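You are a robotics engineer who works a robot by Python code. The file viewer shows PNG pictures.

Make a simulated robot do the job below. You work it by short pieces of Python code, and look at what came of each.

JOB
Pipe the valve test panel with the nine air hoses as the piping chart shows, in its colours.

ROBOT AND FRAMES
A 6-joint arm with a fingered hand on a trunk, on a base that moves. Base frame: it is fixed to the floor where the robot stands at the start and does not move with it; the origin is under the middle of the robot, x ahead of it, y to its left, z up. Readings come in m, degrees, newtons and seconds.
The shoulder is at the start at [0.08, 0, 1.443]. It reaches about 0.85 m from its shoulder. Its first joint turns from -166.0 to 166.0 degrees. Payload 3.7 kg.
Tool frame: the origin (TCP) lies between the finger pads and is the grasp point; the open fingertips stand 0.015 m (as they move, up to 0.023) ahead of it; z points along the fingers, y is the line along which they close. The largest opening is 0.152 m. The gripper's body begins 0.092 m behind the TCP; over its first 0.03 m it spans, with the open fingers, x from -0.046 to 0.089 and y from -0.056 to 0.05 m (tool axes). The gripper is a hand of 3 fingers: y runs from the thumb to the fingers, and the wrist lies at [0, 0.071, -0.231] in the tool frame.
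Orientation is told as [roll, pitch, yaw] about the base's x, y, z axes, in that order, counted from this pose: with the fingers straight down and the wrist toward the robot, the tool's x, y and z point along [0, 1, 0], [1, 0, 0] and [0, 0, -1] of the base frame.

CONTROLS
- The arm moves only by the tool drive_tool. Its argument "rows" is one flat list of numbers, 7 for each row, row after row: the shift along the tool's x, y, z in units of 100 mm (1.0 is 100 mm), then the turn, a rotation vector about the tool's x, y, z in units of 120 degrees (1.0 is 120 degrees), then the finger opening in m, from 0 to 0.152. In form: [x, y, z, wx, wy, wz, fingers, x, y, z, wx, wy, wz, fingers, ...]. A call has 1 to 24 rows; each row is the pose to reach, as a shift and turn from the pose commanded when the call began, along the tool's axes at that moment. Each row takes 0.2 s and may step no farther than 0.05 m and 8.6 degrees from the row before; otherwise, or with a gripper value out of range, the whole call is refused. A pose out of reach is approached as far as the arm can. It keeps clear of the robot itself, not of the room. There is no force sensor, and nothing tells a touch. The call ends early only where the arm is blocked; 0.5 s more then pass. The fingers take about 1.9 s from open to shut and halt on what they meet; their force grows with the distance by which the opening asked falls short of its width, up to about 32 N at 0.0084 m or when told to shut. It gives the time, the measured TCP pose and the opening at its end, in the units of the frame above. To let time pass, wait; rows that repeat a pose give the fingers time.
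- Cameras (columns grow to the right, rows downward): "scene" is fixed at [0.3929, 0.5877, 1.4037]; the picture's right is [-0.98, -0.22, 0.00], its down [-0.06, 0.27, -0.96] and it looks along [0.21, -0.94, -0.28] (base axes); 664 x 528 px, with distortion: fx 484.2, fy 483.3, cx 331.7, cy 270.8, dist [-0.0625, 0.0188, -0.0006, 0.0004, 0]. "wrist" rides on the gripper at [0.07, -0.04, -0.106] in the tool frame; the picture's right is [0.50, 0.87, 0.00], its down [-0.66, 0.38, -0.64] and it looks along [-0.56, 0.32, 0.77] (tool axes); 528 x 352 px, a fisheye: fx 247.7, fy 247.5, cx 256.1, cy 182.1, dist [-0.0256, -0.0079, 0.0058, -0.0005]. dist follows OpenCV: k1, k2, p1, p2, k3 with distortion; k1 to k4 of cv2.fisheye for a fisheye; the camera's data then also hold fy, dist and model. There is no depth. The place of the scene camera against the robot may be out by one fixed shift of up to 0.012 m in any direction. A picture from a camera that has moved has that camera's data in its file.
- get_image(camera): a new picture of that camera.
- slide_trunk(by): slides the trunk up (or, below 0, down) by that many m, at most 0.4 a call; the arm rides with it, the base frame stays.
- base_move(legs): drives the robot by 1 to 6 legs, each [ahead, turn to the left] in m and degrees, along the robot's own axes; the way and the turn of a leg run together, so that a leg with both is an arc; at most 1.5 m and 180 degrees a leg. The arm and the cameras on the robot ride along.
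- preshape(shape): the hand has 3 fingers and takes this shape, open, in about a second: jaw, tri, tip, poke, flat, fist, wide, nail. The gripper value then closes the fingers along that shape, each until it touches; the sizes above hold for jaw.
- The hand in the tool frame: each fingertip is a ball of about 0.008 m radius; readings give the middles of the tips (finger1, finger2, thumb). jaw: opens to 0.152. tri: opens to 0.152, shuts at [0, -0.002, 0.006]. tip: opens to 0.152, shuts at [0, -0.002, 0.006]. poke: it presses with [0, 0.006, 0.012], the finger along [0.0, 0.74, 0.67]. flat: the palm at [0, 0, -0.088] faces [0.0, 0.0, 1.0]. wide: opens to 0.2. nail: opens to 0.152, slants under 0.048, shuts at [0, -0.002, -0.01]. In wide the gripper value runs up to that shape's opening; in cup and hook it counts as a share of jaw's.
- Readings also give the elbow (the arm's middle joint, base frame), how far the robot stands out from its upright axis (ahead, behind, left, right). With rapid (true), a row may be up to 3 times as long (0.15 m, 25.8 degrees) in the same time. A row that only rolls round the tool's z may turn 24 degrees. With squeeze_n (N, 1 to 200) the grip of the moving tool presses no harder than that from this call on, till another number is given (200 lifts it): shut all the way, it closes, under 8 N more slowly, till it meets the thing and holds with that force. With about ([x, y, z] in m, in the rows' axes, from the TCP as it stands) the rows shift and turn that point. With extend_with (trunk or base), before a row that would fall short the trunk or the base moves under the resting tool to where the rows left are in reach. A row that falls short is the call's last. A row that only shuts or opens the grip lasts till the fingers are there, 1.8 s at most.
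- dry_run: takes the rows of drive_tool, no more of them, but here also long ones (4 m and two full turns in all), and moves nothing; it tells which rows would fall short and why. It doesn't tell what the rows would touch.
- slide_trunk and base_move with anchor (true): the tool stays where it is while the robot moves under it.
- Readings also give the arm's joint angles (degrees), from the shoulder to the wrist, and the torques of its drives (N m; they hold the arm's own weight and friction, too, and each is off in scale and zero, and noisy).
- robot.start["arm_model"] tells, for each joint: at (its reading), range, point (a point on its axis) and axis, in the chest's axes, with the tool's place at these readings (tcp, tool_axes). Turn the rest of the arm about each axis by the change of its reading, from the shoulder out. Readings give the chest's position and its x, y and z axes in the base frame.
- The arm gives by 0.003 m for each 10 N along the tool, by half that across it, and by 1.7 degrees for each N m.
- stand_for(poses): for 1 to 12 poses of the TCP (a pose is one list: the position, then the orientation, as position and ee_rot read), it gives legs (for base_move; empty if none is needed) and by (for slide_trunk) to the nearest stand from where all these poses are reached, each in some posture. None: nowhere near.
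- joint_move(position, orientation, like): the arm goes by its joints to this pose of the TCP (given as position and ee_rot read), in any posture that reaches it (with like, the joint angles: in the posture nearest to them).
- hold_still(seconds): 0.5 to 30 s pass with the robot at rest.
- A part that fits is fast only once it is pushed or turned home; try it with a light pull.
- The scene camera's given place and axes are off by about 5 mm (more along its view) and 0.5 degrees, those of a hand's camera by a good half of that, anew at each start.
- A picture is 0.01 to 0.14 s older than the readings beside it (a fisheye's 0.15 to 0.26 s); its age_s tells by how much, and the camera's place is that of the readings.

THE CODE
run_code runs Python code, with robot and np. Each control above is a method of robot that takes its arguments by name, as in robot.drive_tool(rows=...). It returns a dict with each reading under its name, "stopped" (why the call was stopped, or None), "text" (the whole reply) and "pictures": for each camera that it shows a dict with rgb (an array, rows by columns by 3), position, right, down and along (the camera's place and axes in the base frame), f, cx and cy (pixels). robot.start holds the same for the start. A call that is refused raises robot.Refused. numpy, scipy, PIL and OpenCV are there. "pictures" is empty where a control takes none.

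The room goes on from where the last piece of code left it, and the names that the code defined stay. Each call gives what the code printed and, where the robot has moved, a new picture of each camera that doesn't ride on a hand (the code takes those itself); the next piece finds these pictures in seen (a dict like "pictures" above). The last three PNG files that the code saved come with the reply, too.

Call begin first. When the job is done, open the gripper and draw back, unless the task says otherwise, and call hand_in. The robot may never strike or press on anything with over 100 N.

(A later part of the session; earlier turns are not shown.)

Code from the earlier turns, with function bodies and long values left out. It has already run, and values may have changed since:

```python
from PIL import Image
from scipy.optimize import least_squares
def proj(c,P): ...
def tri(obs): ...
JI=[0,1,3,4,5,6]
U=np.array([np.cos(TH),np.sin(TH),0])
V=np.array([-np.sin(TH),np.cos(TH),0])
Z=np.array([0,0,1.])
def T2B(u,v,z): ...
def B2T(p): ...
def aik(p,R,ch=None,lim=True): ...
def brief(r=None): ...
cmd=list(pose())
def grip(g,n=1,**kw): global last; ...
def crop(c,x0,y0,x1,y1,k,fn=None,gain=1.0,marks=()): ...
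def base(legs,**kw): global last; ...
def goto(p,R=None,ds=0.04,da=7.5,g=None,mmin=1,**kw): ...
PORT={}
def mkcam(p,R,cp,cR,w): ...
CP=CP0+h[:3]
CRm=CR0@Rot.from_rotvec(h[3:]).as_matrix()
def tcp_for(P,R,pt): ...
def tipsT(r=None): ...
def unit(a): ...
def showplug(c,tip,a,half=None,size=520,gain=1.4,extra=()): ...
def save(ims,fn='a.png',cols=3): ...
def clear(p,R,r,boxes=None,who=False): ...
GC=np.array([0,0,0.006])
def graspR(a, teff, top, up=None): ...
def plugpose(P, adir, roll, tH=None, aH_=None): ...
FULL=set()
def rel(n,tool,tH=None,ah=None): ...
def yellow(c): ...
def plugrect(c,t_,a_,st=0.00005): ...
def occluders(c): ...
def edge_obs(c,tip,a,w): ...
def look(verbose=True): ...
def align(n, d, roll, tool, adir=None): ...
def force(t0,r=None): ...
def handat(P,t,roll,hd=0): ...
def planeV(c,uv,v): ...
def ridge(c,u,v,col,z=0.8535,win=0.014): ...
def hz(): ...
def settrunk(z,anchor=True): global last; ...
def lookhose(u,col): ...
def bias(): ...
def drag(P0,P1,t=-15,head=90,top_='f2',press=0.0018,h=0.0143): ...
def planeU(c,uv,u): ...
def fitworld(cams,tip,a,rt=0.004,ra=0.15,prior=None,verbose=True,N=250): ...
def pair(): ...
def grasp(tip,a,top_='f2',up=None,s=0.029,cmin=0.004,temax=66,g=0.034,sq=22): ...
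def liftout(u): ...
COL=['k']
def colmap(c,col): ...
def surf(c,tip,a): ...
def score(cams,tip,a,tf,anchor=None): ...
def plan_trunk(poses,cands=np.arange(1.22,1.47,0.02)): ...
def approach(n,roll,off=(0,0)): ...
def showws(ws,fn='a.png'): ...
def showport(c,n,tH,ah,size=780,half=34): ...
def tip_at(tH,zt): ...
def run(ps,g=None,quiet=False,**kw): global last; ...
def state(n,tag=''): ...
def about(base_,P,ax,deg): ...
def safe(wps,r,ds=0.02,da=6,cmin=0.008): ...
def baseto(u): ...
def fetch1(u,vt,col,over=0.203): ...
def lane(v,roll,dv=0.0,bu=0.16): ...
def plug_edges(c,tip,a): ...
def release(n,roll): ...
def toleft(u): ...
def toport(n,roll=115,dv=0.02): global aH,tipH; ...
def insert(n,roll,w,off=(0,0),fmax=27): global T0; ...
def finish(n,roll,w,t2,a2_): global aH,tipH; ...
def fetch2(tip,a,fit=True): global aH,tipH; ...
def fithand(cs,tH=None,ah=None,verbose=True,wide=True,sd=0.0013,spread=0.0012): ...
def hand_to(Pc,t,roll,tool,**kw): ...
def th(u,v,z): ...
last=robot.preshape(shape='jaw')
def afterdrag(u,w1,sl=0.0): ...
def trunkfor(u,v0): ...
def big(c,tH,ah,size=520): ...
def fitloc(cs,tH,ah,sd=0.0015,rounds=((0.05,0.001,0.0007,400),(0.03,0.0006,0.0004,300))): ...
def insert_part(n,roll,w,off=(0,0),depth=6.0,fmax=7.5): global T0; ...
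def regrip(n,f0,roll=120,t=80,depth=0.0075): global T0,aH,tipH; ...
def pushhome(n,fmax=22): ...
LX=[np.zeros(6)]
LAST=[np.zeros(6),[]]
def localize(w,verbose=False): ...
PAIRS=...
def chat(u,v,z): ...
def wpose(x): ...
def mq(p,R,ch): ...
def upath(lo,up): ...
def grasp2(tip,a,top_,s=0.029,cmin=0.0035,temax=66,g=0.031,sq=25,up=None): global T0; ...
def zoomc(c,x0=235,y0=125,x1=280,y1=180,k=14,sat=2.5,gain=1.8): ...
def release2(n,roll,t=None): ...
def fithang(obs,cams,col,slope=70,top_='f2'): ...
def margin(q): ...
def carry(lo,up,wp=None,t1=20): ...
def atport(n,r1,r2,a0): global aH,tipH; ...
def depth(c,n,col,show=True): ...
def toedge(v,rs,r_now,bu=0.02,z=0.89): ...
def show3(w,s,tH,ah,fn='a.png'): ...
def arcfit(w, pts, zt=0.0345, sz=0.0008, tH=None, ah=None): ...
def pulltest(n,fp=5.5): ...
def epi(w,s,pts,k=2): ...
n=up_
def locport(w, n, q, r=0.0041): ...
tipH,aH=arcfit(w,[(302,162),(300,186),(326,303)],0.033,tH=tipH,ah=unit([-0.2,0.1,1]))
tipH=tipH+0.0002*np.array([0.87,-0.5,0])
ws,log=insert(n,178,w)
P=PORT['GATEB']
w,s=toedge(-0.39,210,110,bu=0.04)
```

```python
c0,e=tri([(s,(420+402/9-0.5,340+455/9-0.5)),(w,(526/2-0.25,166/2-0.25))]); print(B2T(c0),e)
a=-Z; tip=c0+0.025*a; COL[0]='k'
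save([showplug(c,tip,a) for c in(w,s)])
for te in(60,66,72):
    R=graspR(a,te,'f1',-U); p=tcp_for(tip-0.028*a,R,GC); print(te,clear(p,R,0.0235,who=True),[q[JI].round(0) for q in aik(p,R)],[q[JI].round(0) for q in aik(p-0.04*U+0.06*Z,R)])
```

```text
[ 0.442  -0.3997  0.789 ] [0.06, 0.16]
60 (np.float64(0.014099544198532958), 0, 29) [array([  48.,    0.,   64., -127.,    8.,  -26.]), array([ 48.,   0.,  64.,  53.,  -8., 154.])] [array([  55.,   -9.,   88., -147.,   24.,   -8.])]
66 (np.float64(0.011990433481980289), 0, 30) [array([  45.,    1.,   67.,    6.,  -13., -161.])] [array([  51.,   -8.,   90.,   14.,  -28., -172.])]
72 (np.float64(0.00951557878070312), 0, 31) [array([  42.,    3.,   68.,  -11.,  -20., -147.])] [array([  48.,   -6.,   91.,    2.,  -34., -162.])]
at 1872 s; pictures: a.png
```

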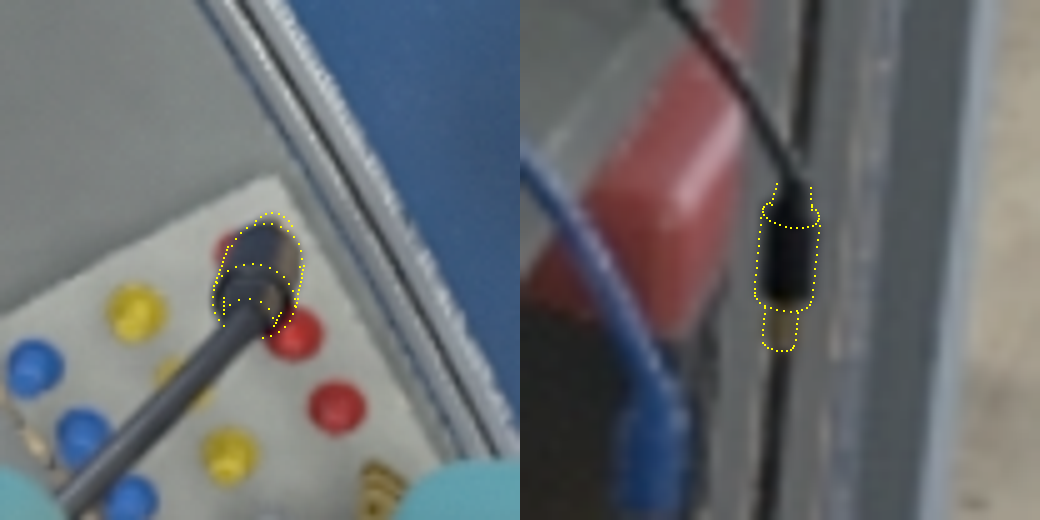

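```python
settrunk(1.39)
lo,up_,col=PAIRS[4]; print(lo,up_)
ws=grasp2(tip+0.0005*Z,a,'f1',temax=76,s=0.028,g=0.030)
goto(cmd[0]+0.06*Z,ds=0.008,quiet=True); w,s=pair(); print(last['grip_width'],tipsT().round(1).tolist()); brief()
```

```text
V4B SWINGB
teff 76 clear 0.0072 [40, 0, 89, -10, -42, -150]
at [ 1.7  1.  -0.9] F [ 0.2 -0.   0.3]
g 0.0114 [[11.5, 5.3, 5.0], [-11.0, 6.1, 5.2], [-1.2, -9.6, 4.6]]
0.0114 [[11.5, 5.3, 5.0], [-11.0, 6.1, 5.2], [-1.2, -9.6, 4.6]]
t 1886.9 stop None T [ 0.4406 -0.3991  0.8588] rpy [-11.9, 7.0, 102.1] g 0.0114 q [39.4, -0.1, 0.0, 102.8, -8.7, -55.1, -152.5]
at 1888 s; pictures: scene, a.png
```

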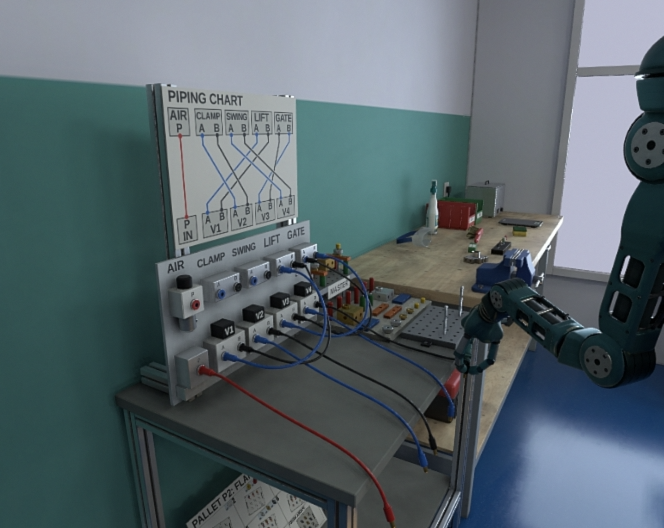

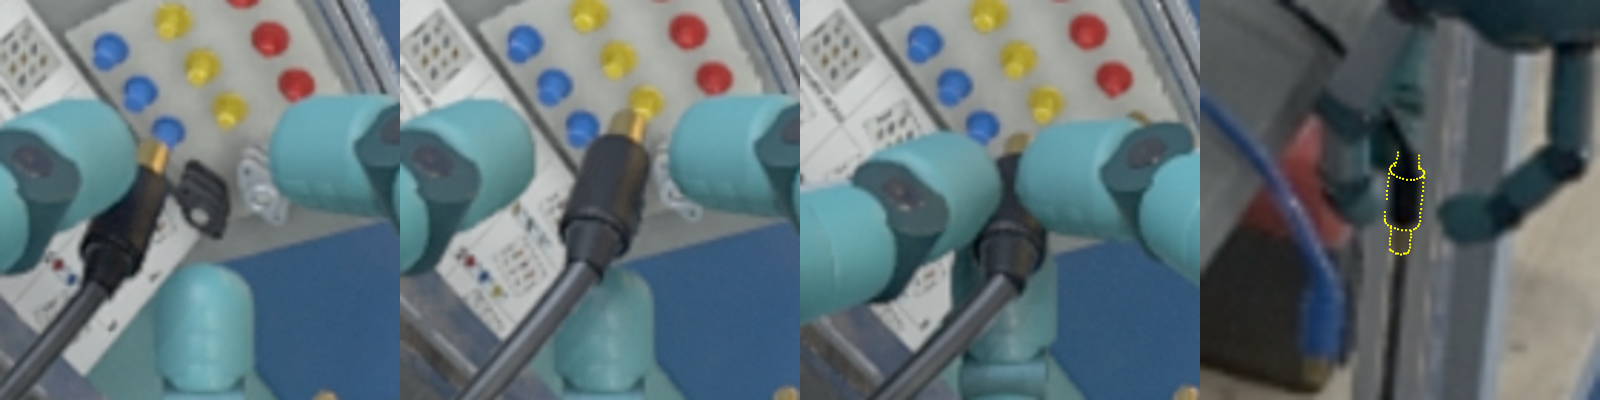

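```python
wp=upath(lo,up_); wp[1]=(0.465,-0.385,0.905,0,18,205); wp[2]=(0.51,-0.345,0.97,0,34,175); wp[3]=(0.59,-0.29,1.04,0,58,125); wp[4]=(0.68,-0.22,1.11,0,75,85)
safe([wpose(wp[1])],0.013,ds=0.012,da=5,cmin=0.005); settrunk(1.47)
safe([wpose(x) for x in wp[2:4]],0.013,ds=0.012,da=5); w1,s1=pair(); T0=np.array(last['joint torques'])
safe([wpose(wp[4])],0.013,ds=0.012,da=5); w2,s2=pair(); print(last['grip_width'],tipsT().round(1).tolist())
save([np.array(crop(x,220,210,460,400,4,None,1.5)) for x in(s1,s2)],'b.png')
save([np.array(crop(x,0,0,528,352,2,None,1.3)) for x in(w1,w2)],'a.png',cols=1)
```

```text
0.0115 [[11.5, 5.3, 5.0], [-11.0, 6.1, 5.2], [-1.2, -9.6, 4.6]]
at 1901 s; pictures: scene, b.png, a.png
```

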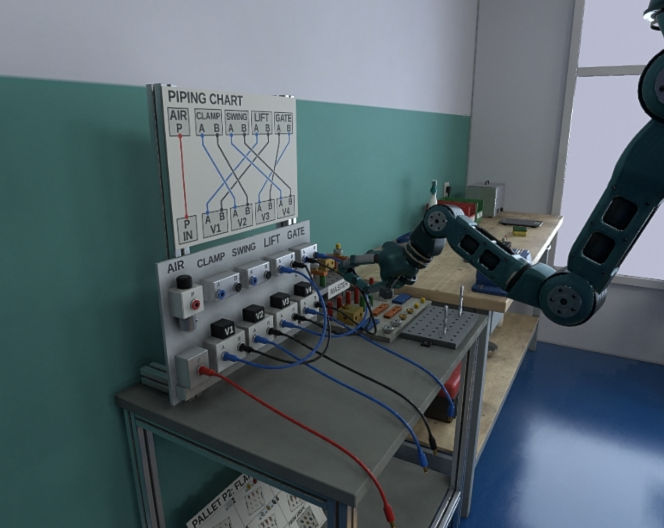

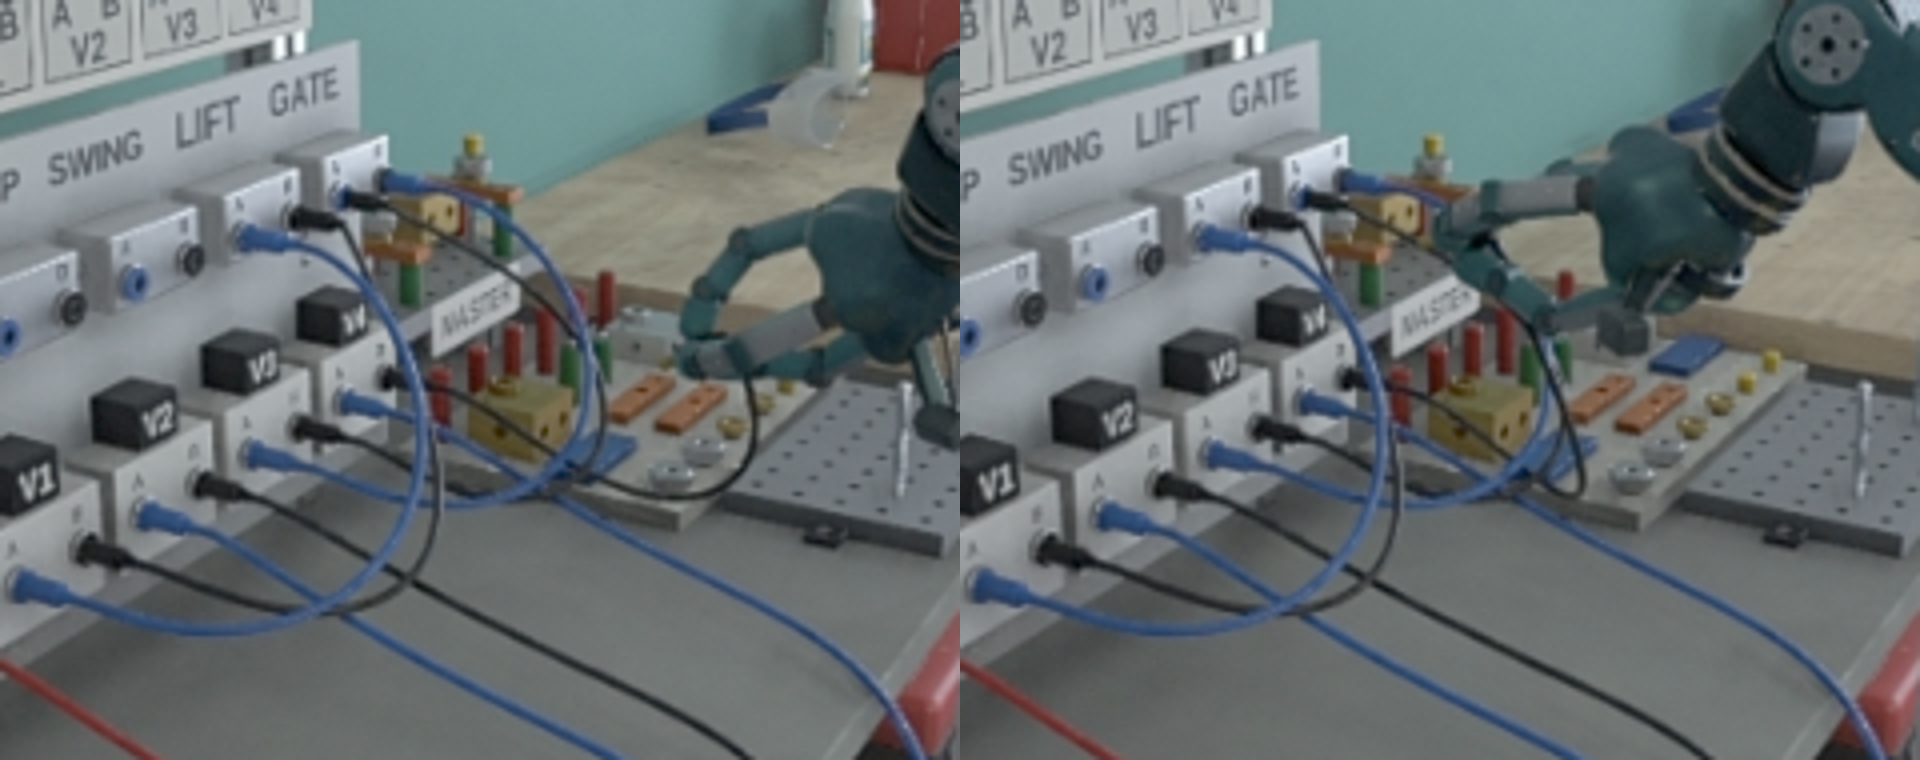

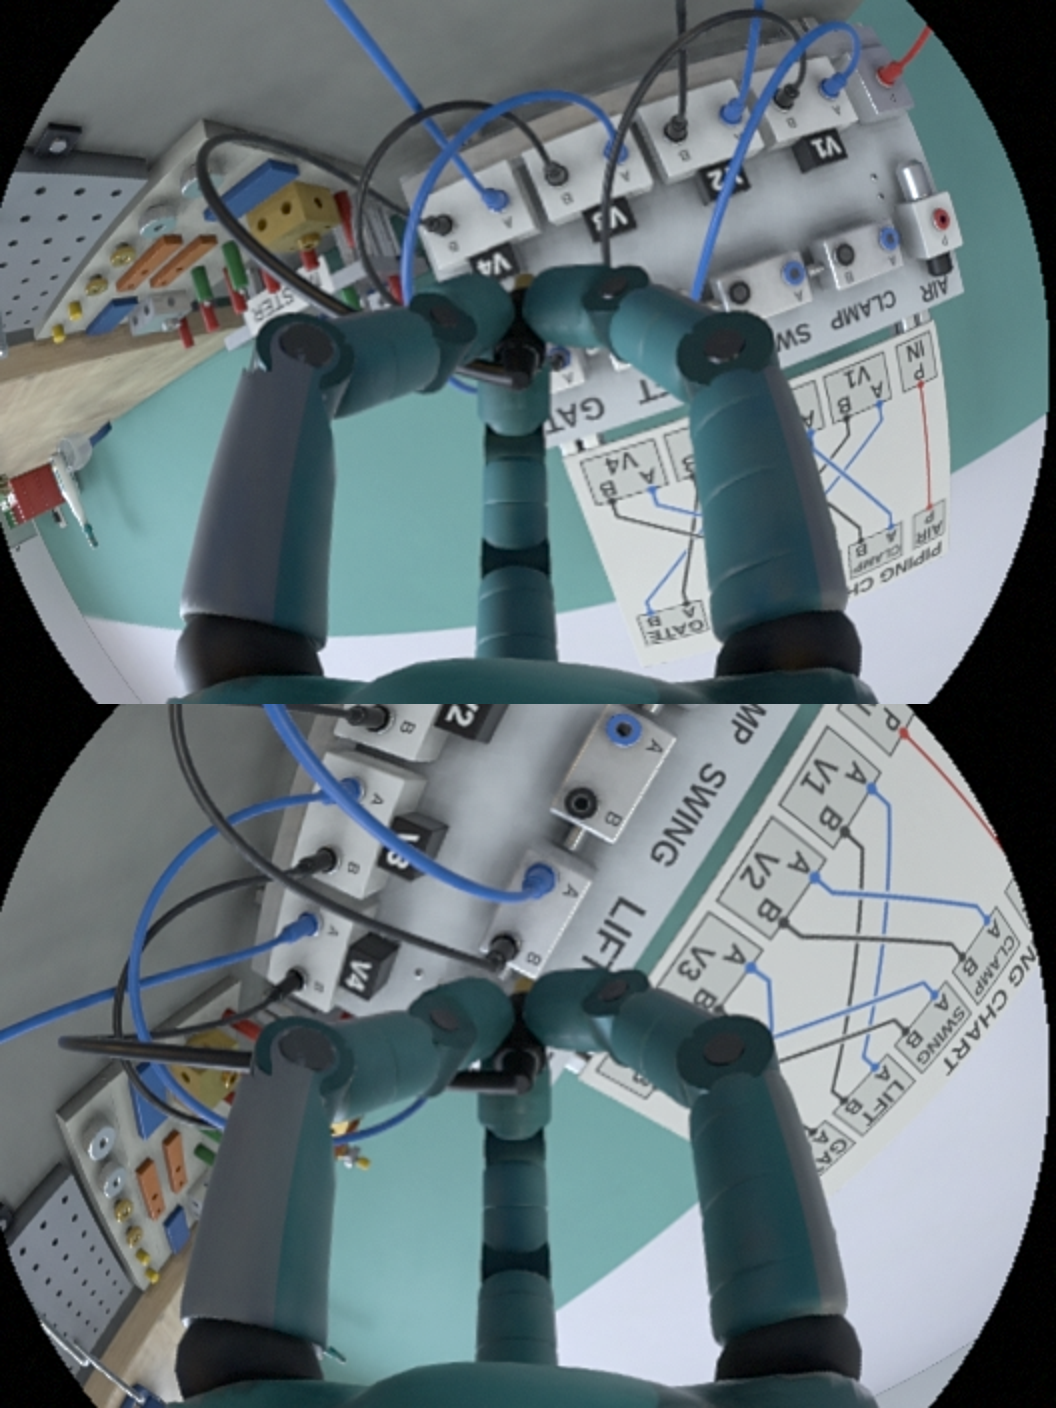

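```python
def basefwd(u=0.14):
    b=last['robot x, y, heading']; d=u-B2T([b[0],b[1],0])[0]; p0=cmd[0].copy(); base([[float(d),0]],anchor=True); print('drift',B2T(cmd[0]-p0)*1000)
n=up_; basefwd()
safe([handat(T2B(0.75,-0.18,1.125),82,45)],0.013,ds=0.012,da=5); wP,sP=look()
tipH=np.array([0.0015,0.002,0.034]); aH=unit([0.04,0.04,1])
t2,a2_=fithand([wP,sP]); save([big(c,t2,a2_) for c in(wP,sP)]+[np.array(Image.fromarray(zoomc(wP,230,125,285,180,10,2.0)).resize((520,520)))],'a.png')
crop(sP,220,210,460,400,4,'b.png',1.5); print(last['grip_width'],tipsT().round(1).tolist())
```

```text
base T [ 0.1448 -0.147   0.    ] -16.1 None
t 1903.7 stop None T [ 0.6753 -0.2193  1.1102] rpy [17.8, -74.4, -35.7] g 0.0115 q [17.3, -2.2, 0.0, 124.7, 12.6, -89.1, -10.4]
drift [ 1.0626  0.6859 -1.3529]
   loc ['SWINGB', 'SWINGA'] [-0.37 -0.1  -0.41] [-0.01  0.02  0.  ] res 0.08
   fit 108.0 [ 1.7  4.  31.7] [0.143 0.104 0.984] {'n': [44, 58], 'rms': 0.5537630599929111}
   fit 107.9 [ 1.3  2.7 31.5] [0.062 0.033 0.998] {'n': [43, 60], 'rms': 0.5237933376198864}
0.0115 [[11.5, 5.3, 5.0], [-11.0, 6.1, 5.2], [0.2, -10.8, 4.3]]
at 1907 s; pictures: scene, a.png, b.png
```

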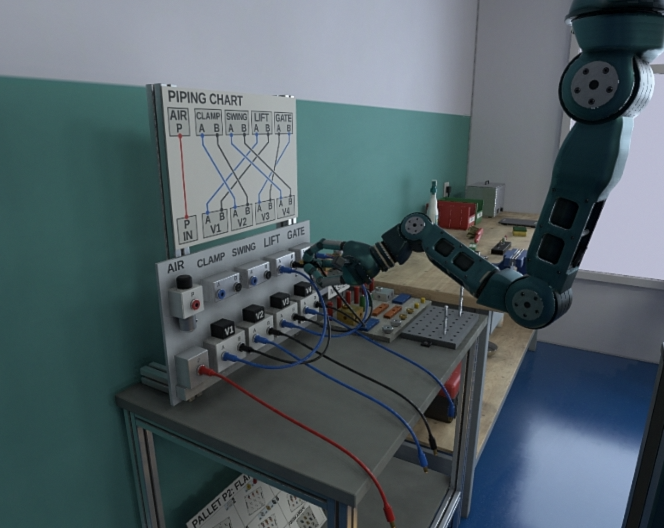

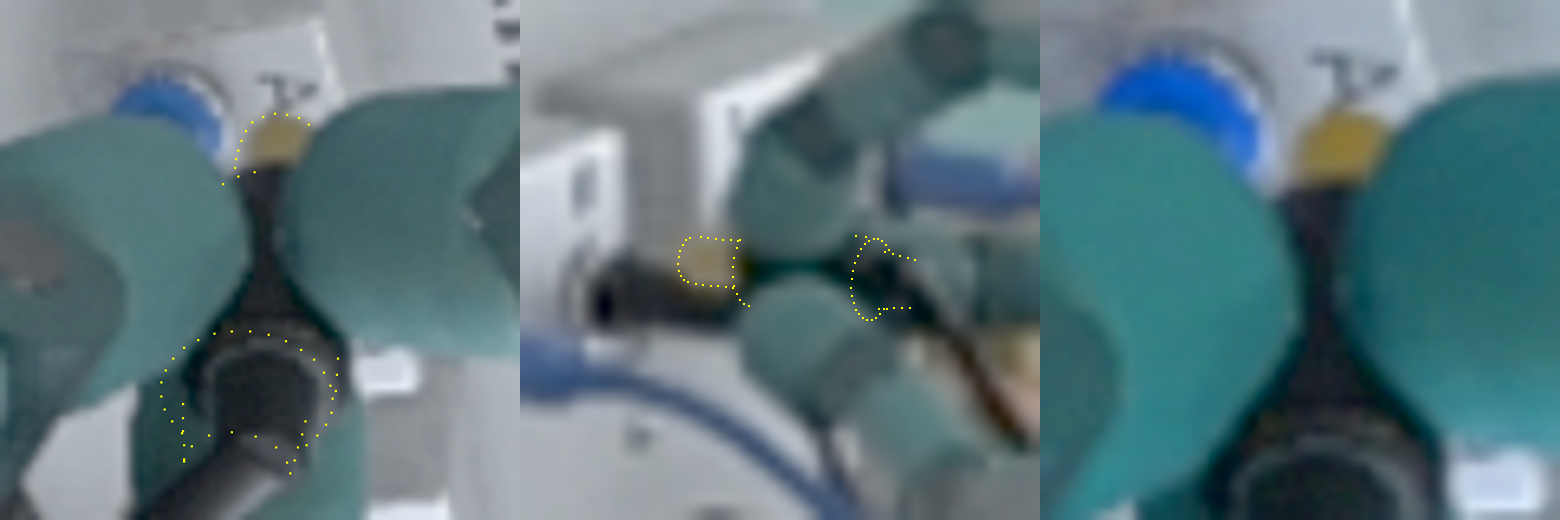

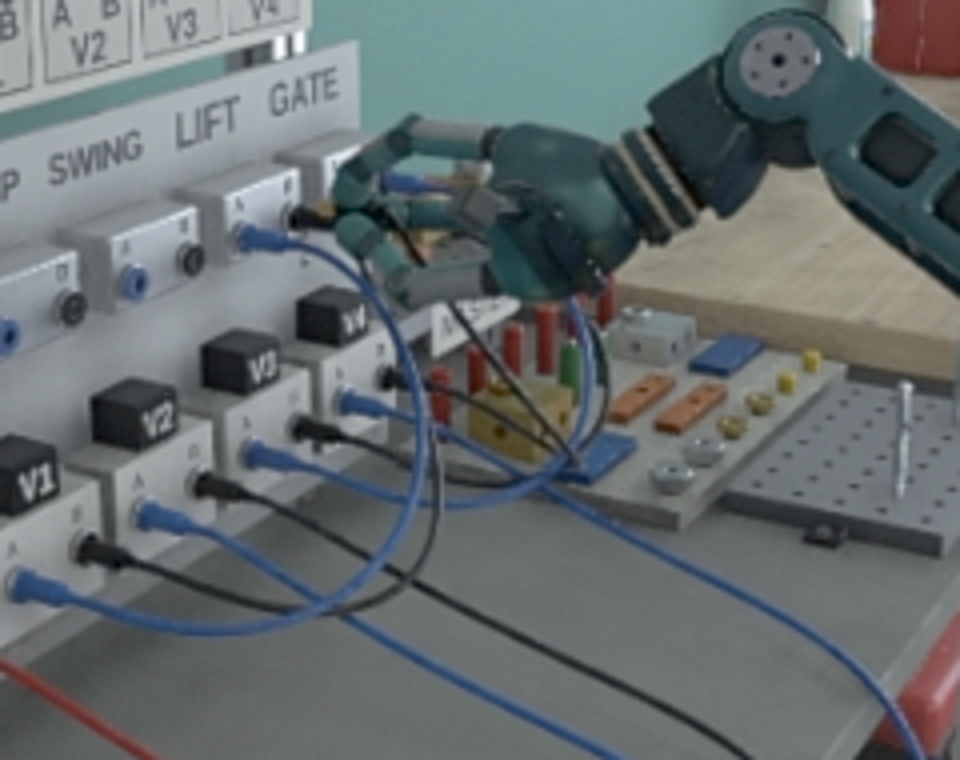

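```python
tipH,aH=arcfit(wP,[(332,116),(323,196),(310,418)],0.032,tH=t2,ah=a2_)
safe([plugpose(PORT[n]-0.05*U+0.02*Z,U,65),plugpose(PORT[n]-0.022*U+0.002*Z,U,72)],0.013,ds=0.01,da=5); w,s=look(); LX[0]=LAST[0]
print(rel(n,w['tool'])); show3(w,s,tipH,aH); crop(s,220,210,460,400,4,'b.png',1.5); print(last['grip_width'],tipsT().round(1).tolist()); brief()
Image.fromarray(w['rgb']).resize((1056,704)).save('c.png')
```

```text
arcfit [ 0.5  4.3 32.4] [-0.004  0.064  0.998] [ 0.5 -0.9 -0.  -0.2  2.8  0.3 -4.1 -0.1  1.4] axis at grip [0.6 2.6] tips [0.2 0.2]
   loc ['SWINGB', 'SWINGA'] [-0.11 -0.51  0.22] [ 0.01 -0.01 -0.01] res 0.03
(array([-22.56,   1.15,   2.17]), (0.1, -0.1))
0.0115 [[11.5, 5.3, 5.0], [-11.0, 6.1, 5.2], [0.2, -10.8, 4.3]]
t 1909.5 stop None T [ 0.8019 -0.1691  1.0847] rpy [79.1, -71.4, -95.5] g 0.0115 q [8.4, 10.5, 0.0, 92.7, 21.8, -58.8, -4.1]
at 1910 s; pictures: scene, a.png, b.png, c.png
```

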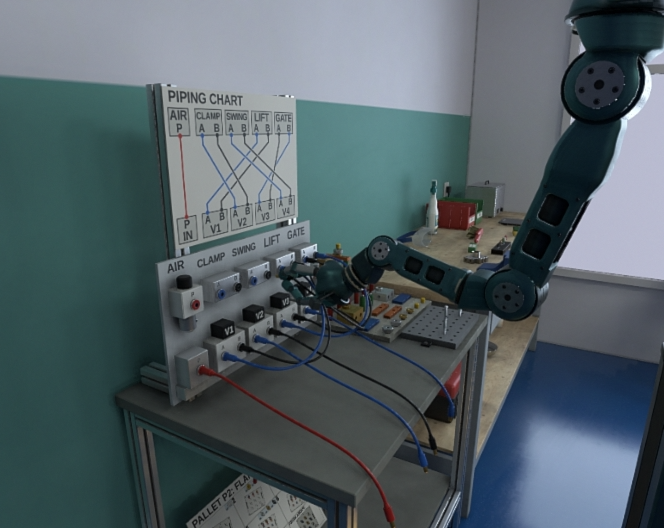

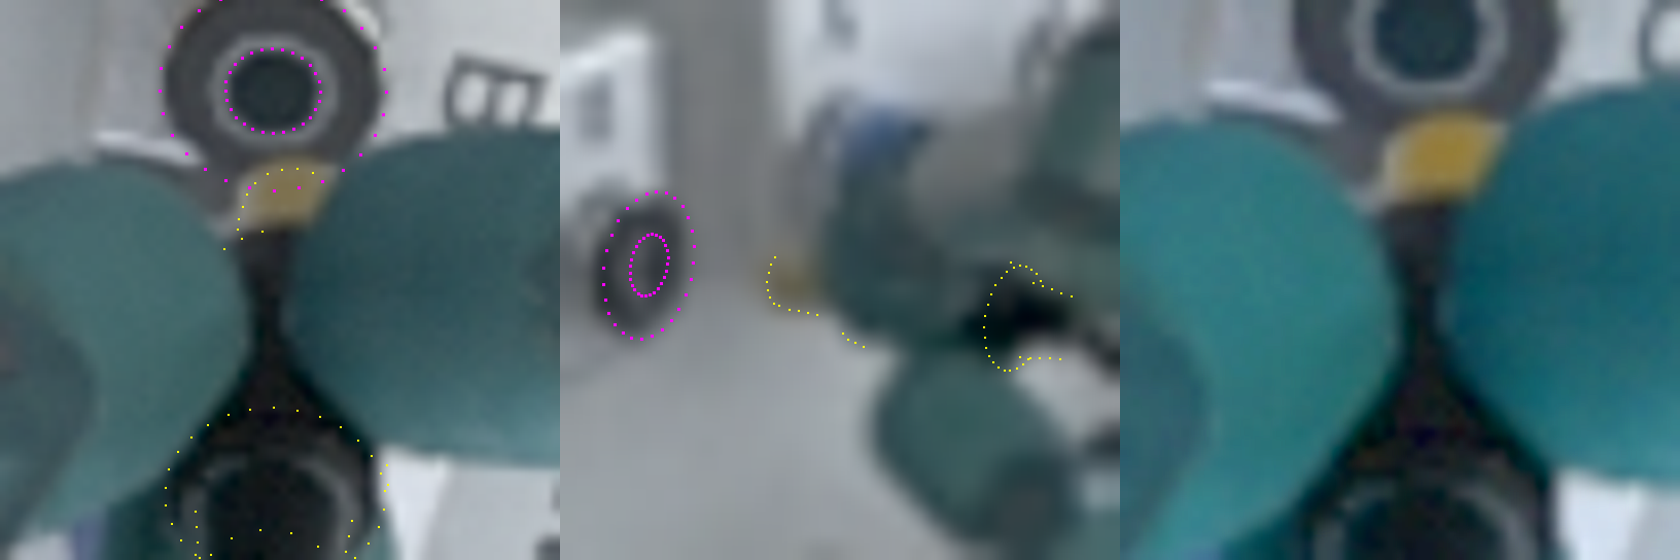

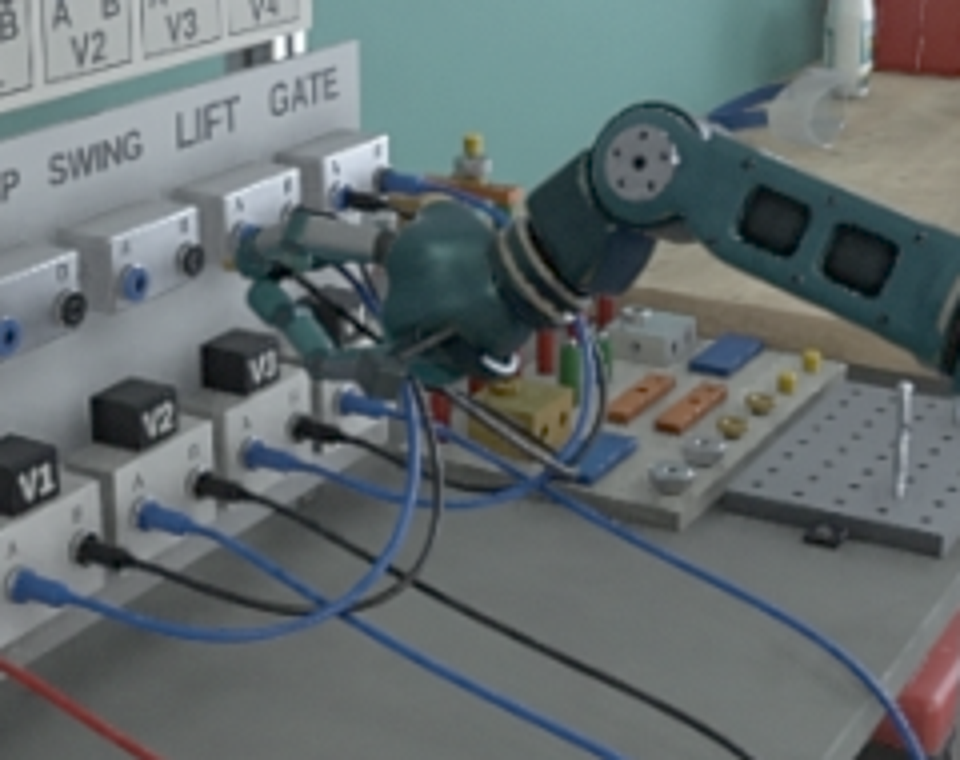

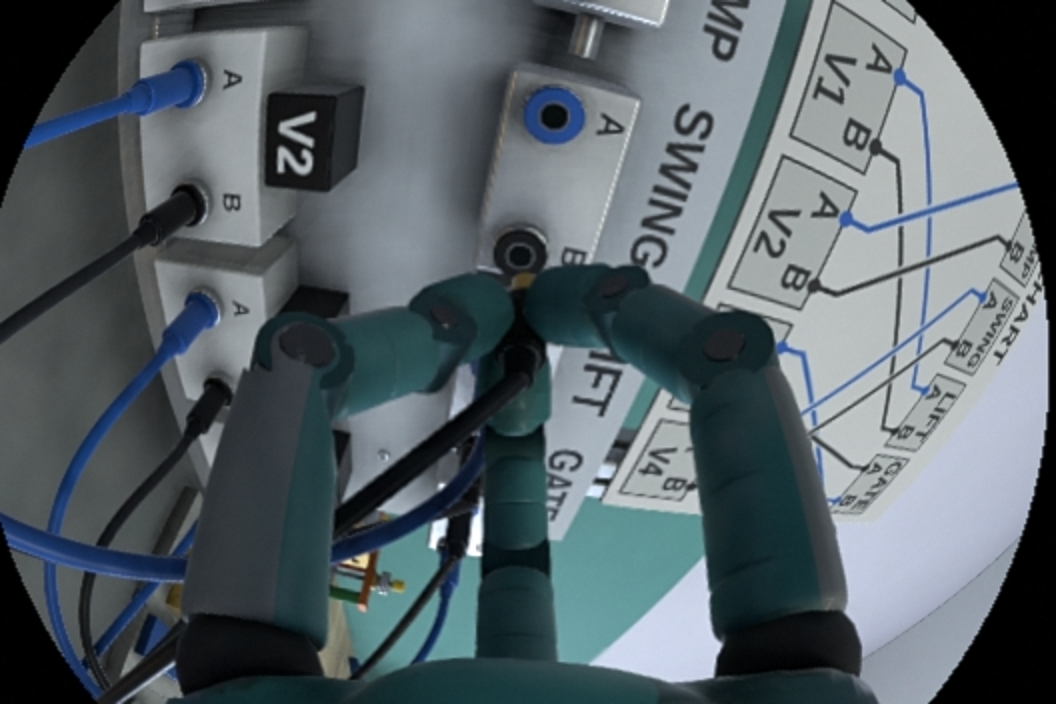

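```python
tipH=tipH+0.0009*aH+0.0002*np.array([0.5,0.87,0])
print(clear(*plugpose(PORT[n]+0.013*U,U,72),0.013,who=True))
ws,log=insert(n,72,w); showws(ws); print(tipsT().round(1).tolist())
if log[-1][0]>11 and log[-1][1]>18: ok=pulltest(n)
w,s=pair(); crop(s,220,210,460,400,4,'b.png',1.5); Image.fromarray(w['rgb']).resize((1056,704)).save('c.png')
```

```text
(np.float64(0.010931670067299124), 3, 21)
at -4 (array([-3.94, -0.22,  0.13]), (0.2, 0.3))
[(-1.1, -1), (2.6, 2), (3.6, 4), (4.2, 5), (6.2, 7), (8.1, 7), (8.9, 9), (9.6, 10), (11.3, 13), (11.2, 15), (14.9, 12), (15.2, 14), (15.4, 19), (15.6, 21), (15.9, 26)] last [15.91  0.2  -0.32] [25.8  0.  -2.2] 0.0127
[[10.9, 5.8, 3.5], [-9.6, 5.6, 4.2], [-0.1, -8.7, 3.8]]
   rest [15.11  0.14 -0.13] (-0.3, 0.3) F [ 8.2 -0.3 -1. ] 0.0126
   pull [14.91  0.13 -0.1 ] (-0.3, 0.3) F [ 1.1 -0.1  0. ] 0.0126
   pull [14.59 -0.11  0.03] (-0.3, 0.3) F [ 0.3 -1.1 -0.8] 0.0124
   pull [14.43 -0.12  0.16] (-0.4, 0.3) F [-3.7 -0.5 -0.1] 0.0124
   pull [14.26 -0.2   0.27] (-0.4, 0.3) F [-4.  -0.6 -0.4] 0.0123
   pull [13.67 -0.32  0.38] (-0.3, 0.3) F [-10.3  -0.8   0.8] 0.0123
   repush [15.18 -0.05 -0.34] (-0.4, 0.2) F [16.5 -0.6 -1.3] 0.0124
HOLDS
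at 1941 s; pictures: scene, a.png, b.png, c.png
```

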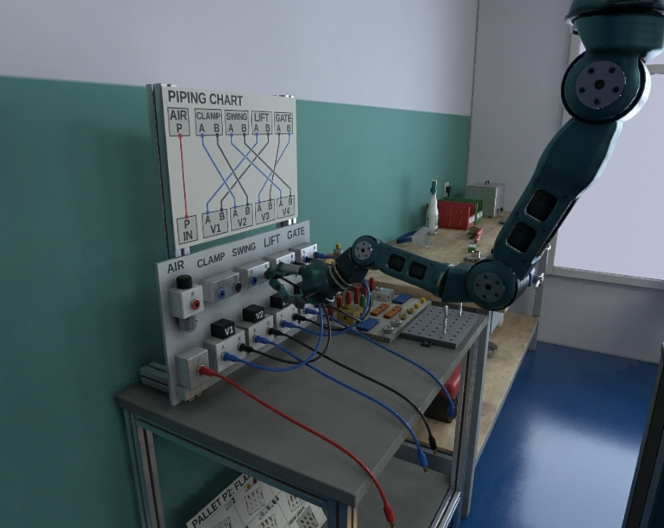

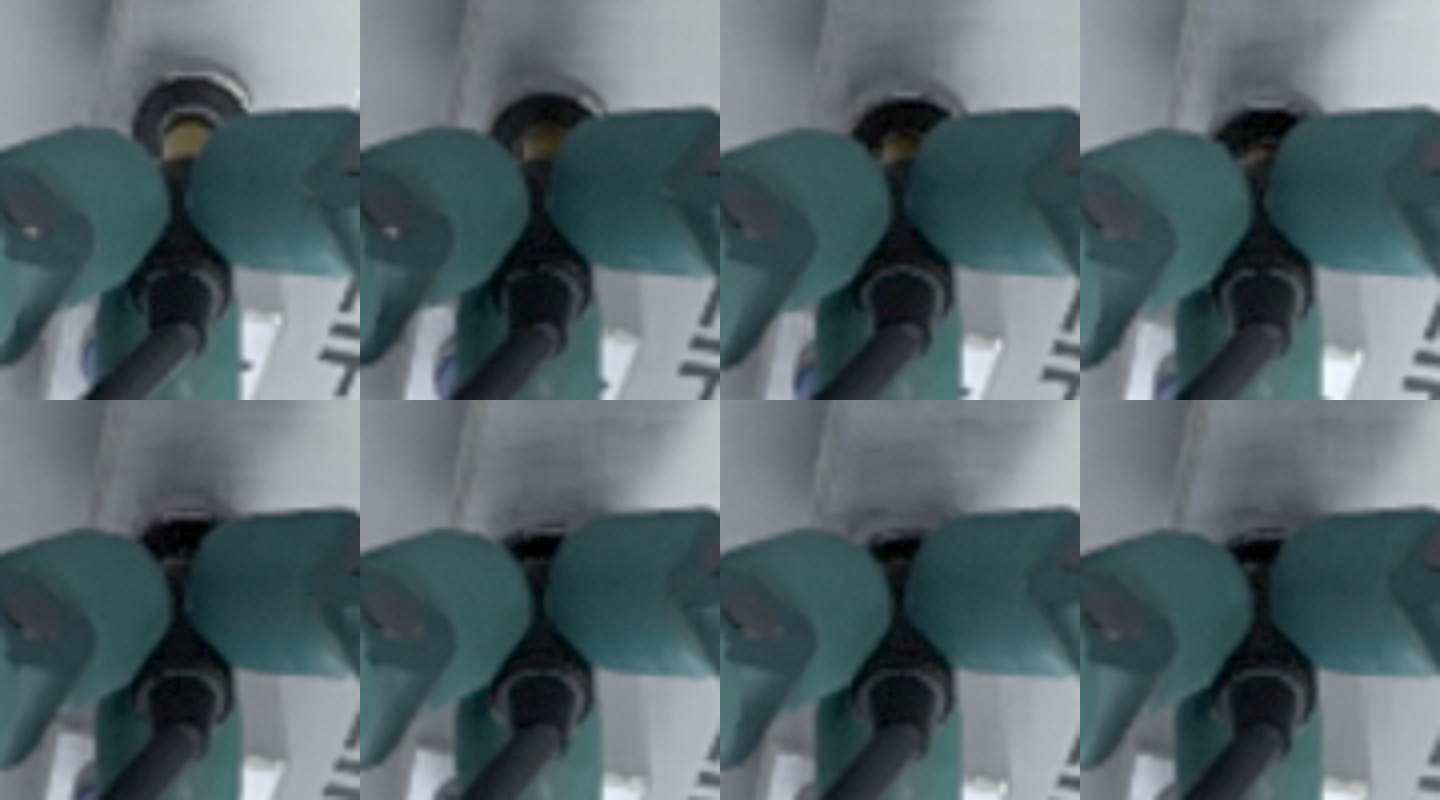

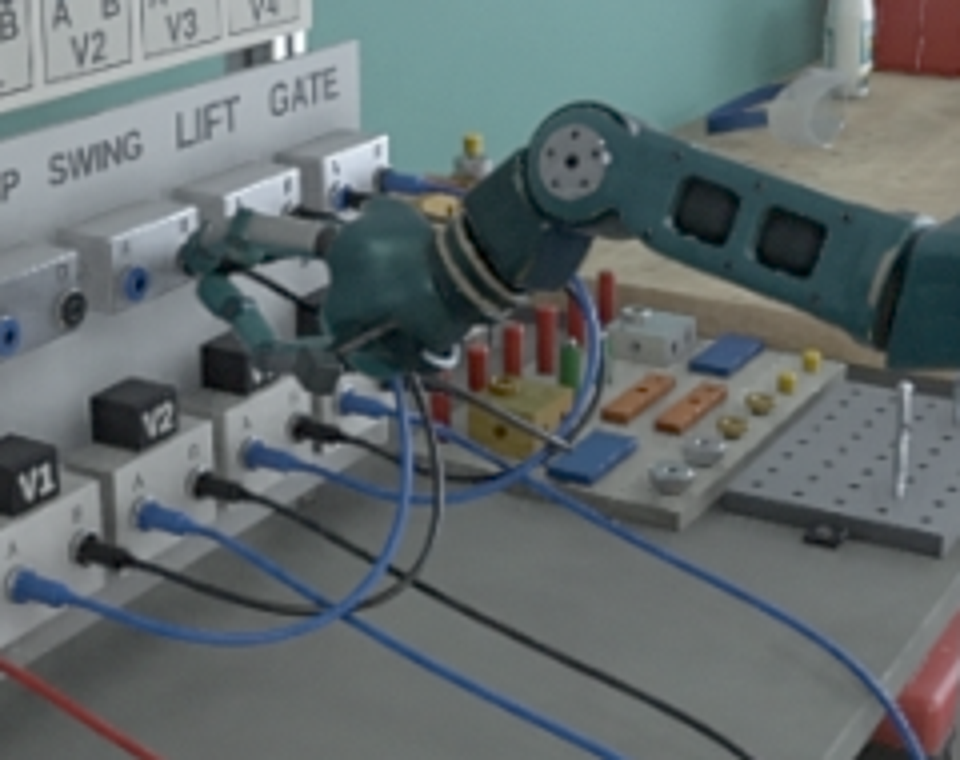

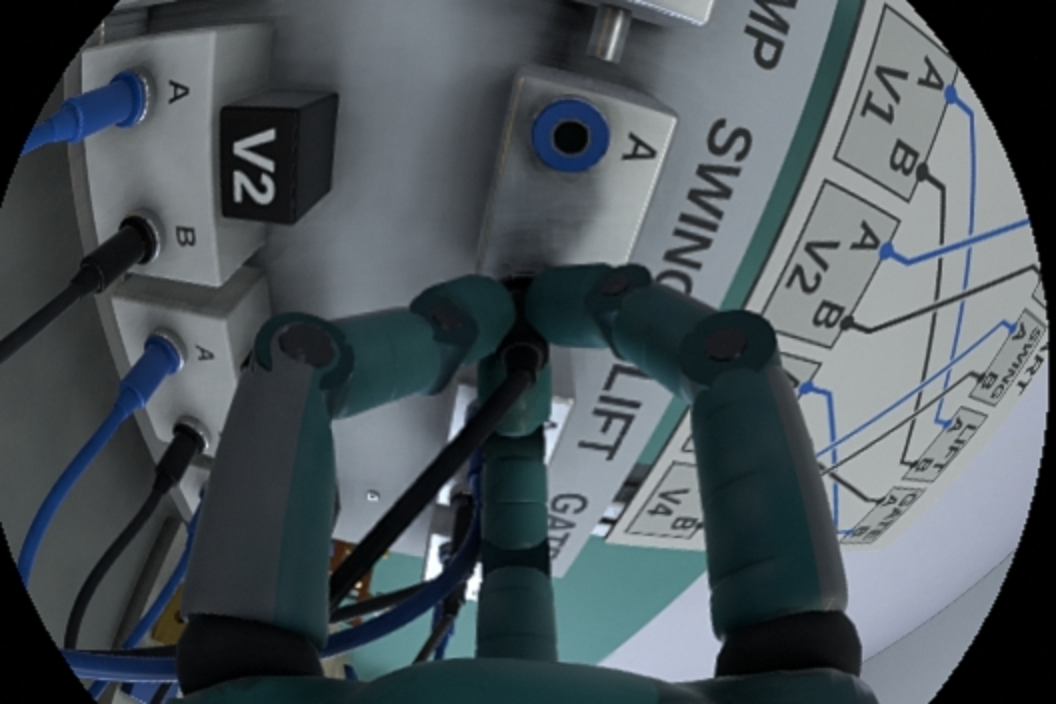

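```python
def release3(n):
    grip(0.024,squeeze_n=200); FULL.add(n); P=PORT[n]; R=cmd[1].copy(); p=cmd[0].copy()
    safe([(p-0.028*U+0.001*Z,R),(p-0.05*U+0.012*Z,R),(p-0.075*U+0.05*Z,R)],0.02,ds=0.008,da=5,cmin=0.003)
    grip(0.038); w,s=look(False); LX[0]=np.zeros(6)
    save([showplug(c,P+0.013*U,U,size=500,half=30) for c in(w,s)],'c.png')
    crop(s,160,220,440,440,4,'b.png',1.5)
    return w,s
w,s=release3(n); print(depth(w,n,'k'))
```

```text
(np.float64(13.5), np.float64(50.9))
at 1948 s; pictures: scene, c.png, b.png
```

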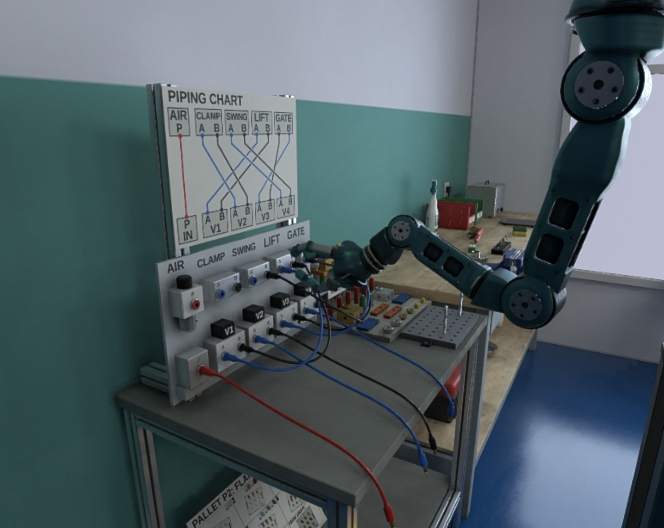

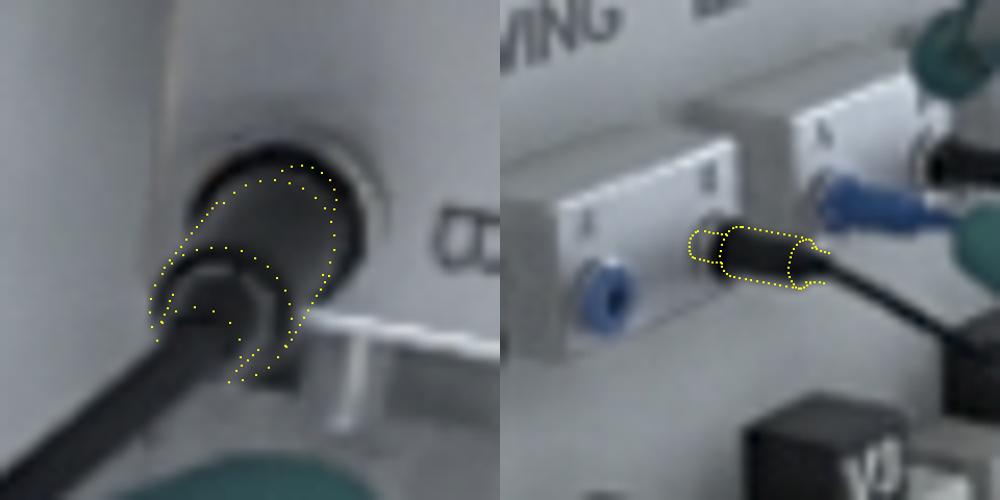

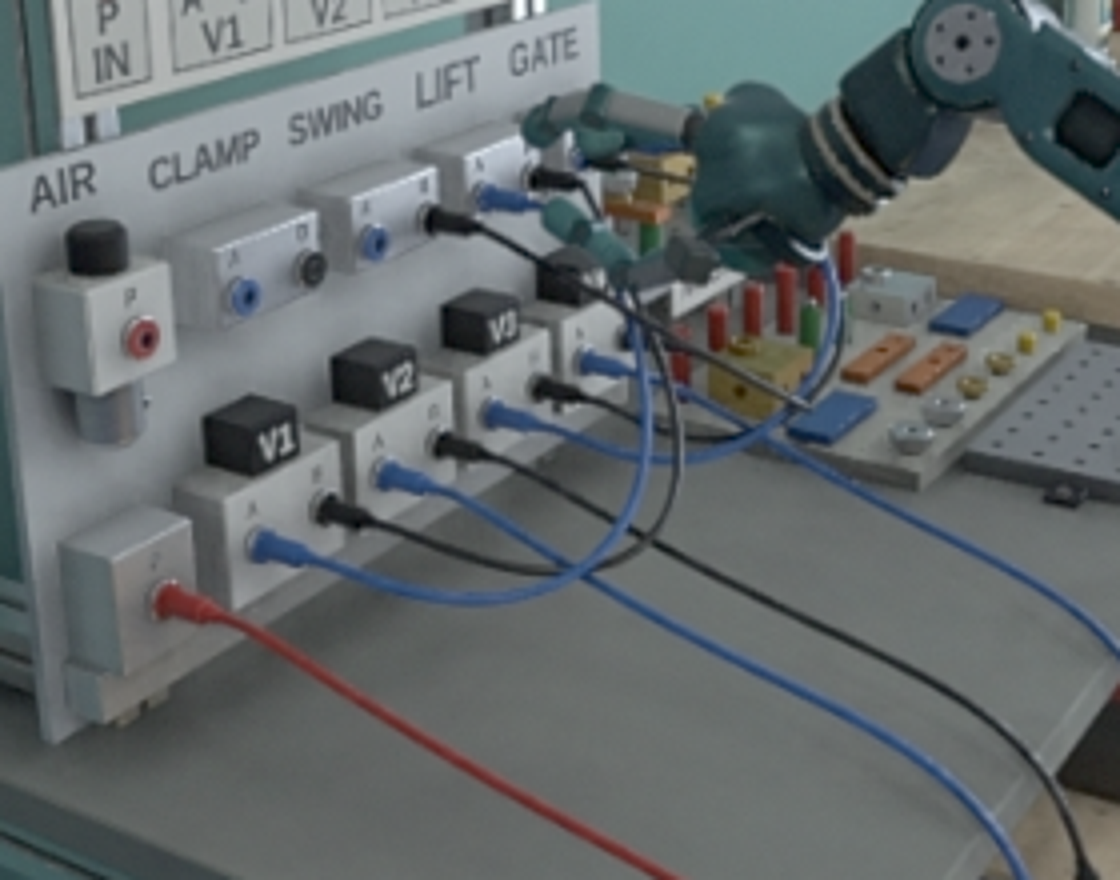

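```python
safe([handat(PORT[n]-0.11*U+0.075*Z,78,80)],0.027)
w,s=toedge(-0.29,210,72,bu=0.04); settrunk(1.41); w,s=pair()
Image.fromarray(w['rgb']).resize((1056,704)).save('b.png'); crop(s,420,360,500,450,9,'a.png',1.7)
print(proj(w,T2B(0.4446,-0.2919,0.7866))*2)
```

```text
base T [ 0.0383 -0.1546  0.    ] -16.8 None
t 1951.8 stop None T [ 0.6355 -0.2067  1.1528] rpy [-44.7, -67.1, 30.1] g 0.0376 q [7.2, 10.2, 0.0, 119.7, -6.6, -93.9, -18.9]
[[524.444  179.9311]]
at 1959 s; pictures: scene, b.png, a.png
```

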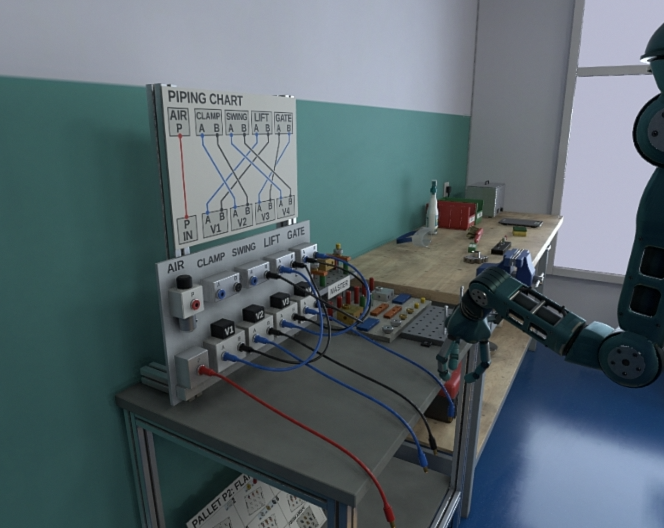

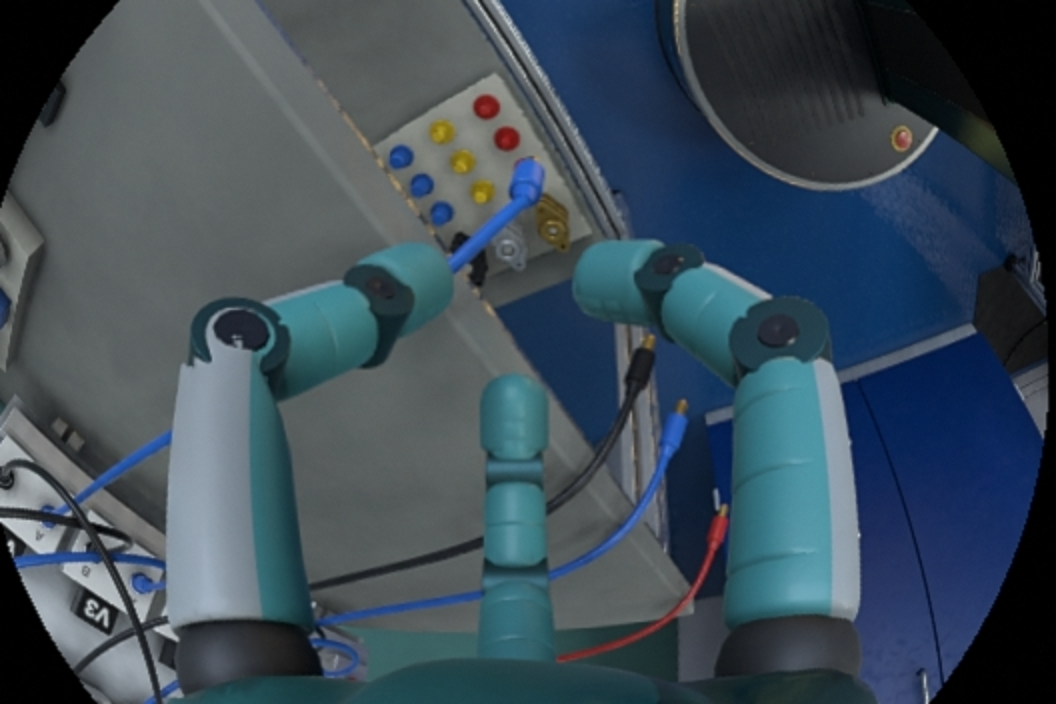

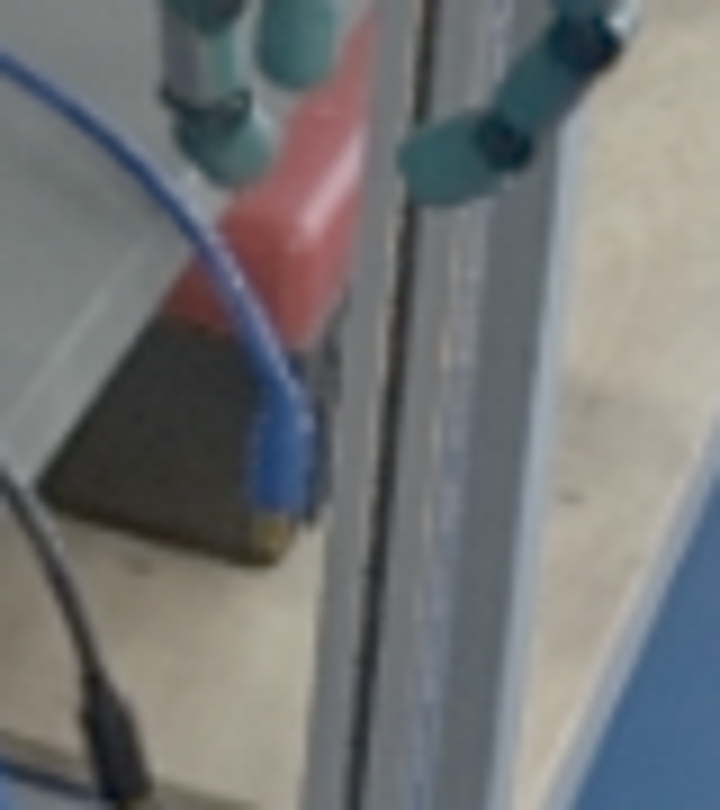

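```python
c0,e=tri([(s,(420+280/9-0.5,360+466/9-0.5)),(w,(527/2-0.25,180/2-0.25))]); print(B2T(c0),e)
a=-Z; tip=c0+0.025*a; COL[0]='b'
save([showplug(c,tip,a) for c in(w,s)],'c.png')
lo,up_,col=PAIRS[5]; print(lo,up_)
ws=grasp2(tip,a,'f1',temax=76,s=0.028,g=0.030)
goto(cmd[0]+0.07*Z,ds=0.008,quiet=True); w,s=pair(); print(last['grip_width'],tipsT().round(1).tolist()); brief()
```

```text
[ 0.4435 -0.2921  0.7881] [0.11, 0.26]
V4A SWINGA
teff 76 clear 0.0057 [19, -7, 92, -31, -45, -120]
at [-0.1  1.  -0.5] F [ 0.5 -0.3 -1.1]
g 0.0109 [[10.5, 6.4, 5.5], [-11.8, 6.6, 5.2], [0.4, -10.5, 5.3]]
0.0109 [[8.8, 4.6, 5.3], [-11.8, 6.6, 5.2], [0.4, -10.5, 5.3]]
t 1969.7 stop None T [ 0.4413 -0.2923  0.8653] rpy [-11.9, 6.9, 102.0] g 0.0109 q [19.5, -8.1, 0.0, 108.1, -25.6, -58.4, -129.3]
at 1970 s; pictures: scene, c.png, a.png
```

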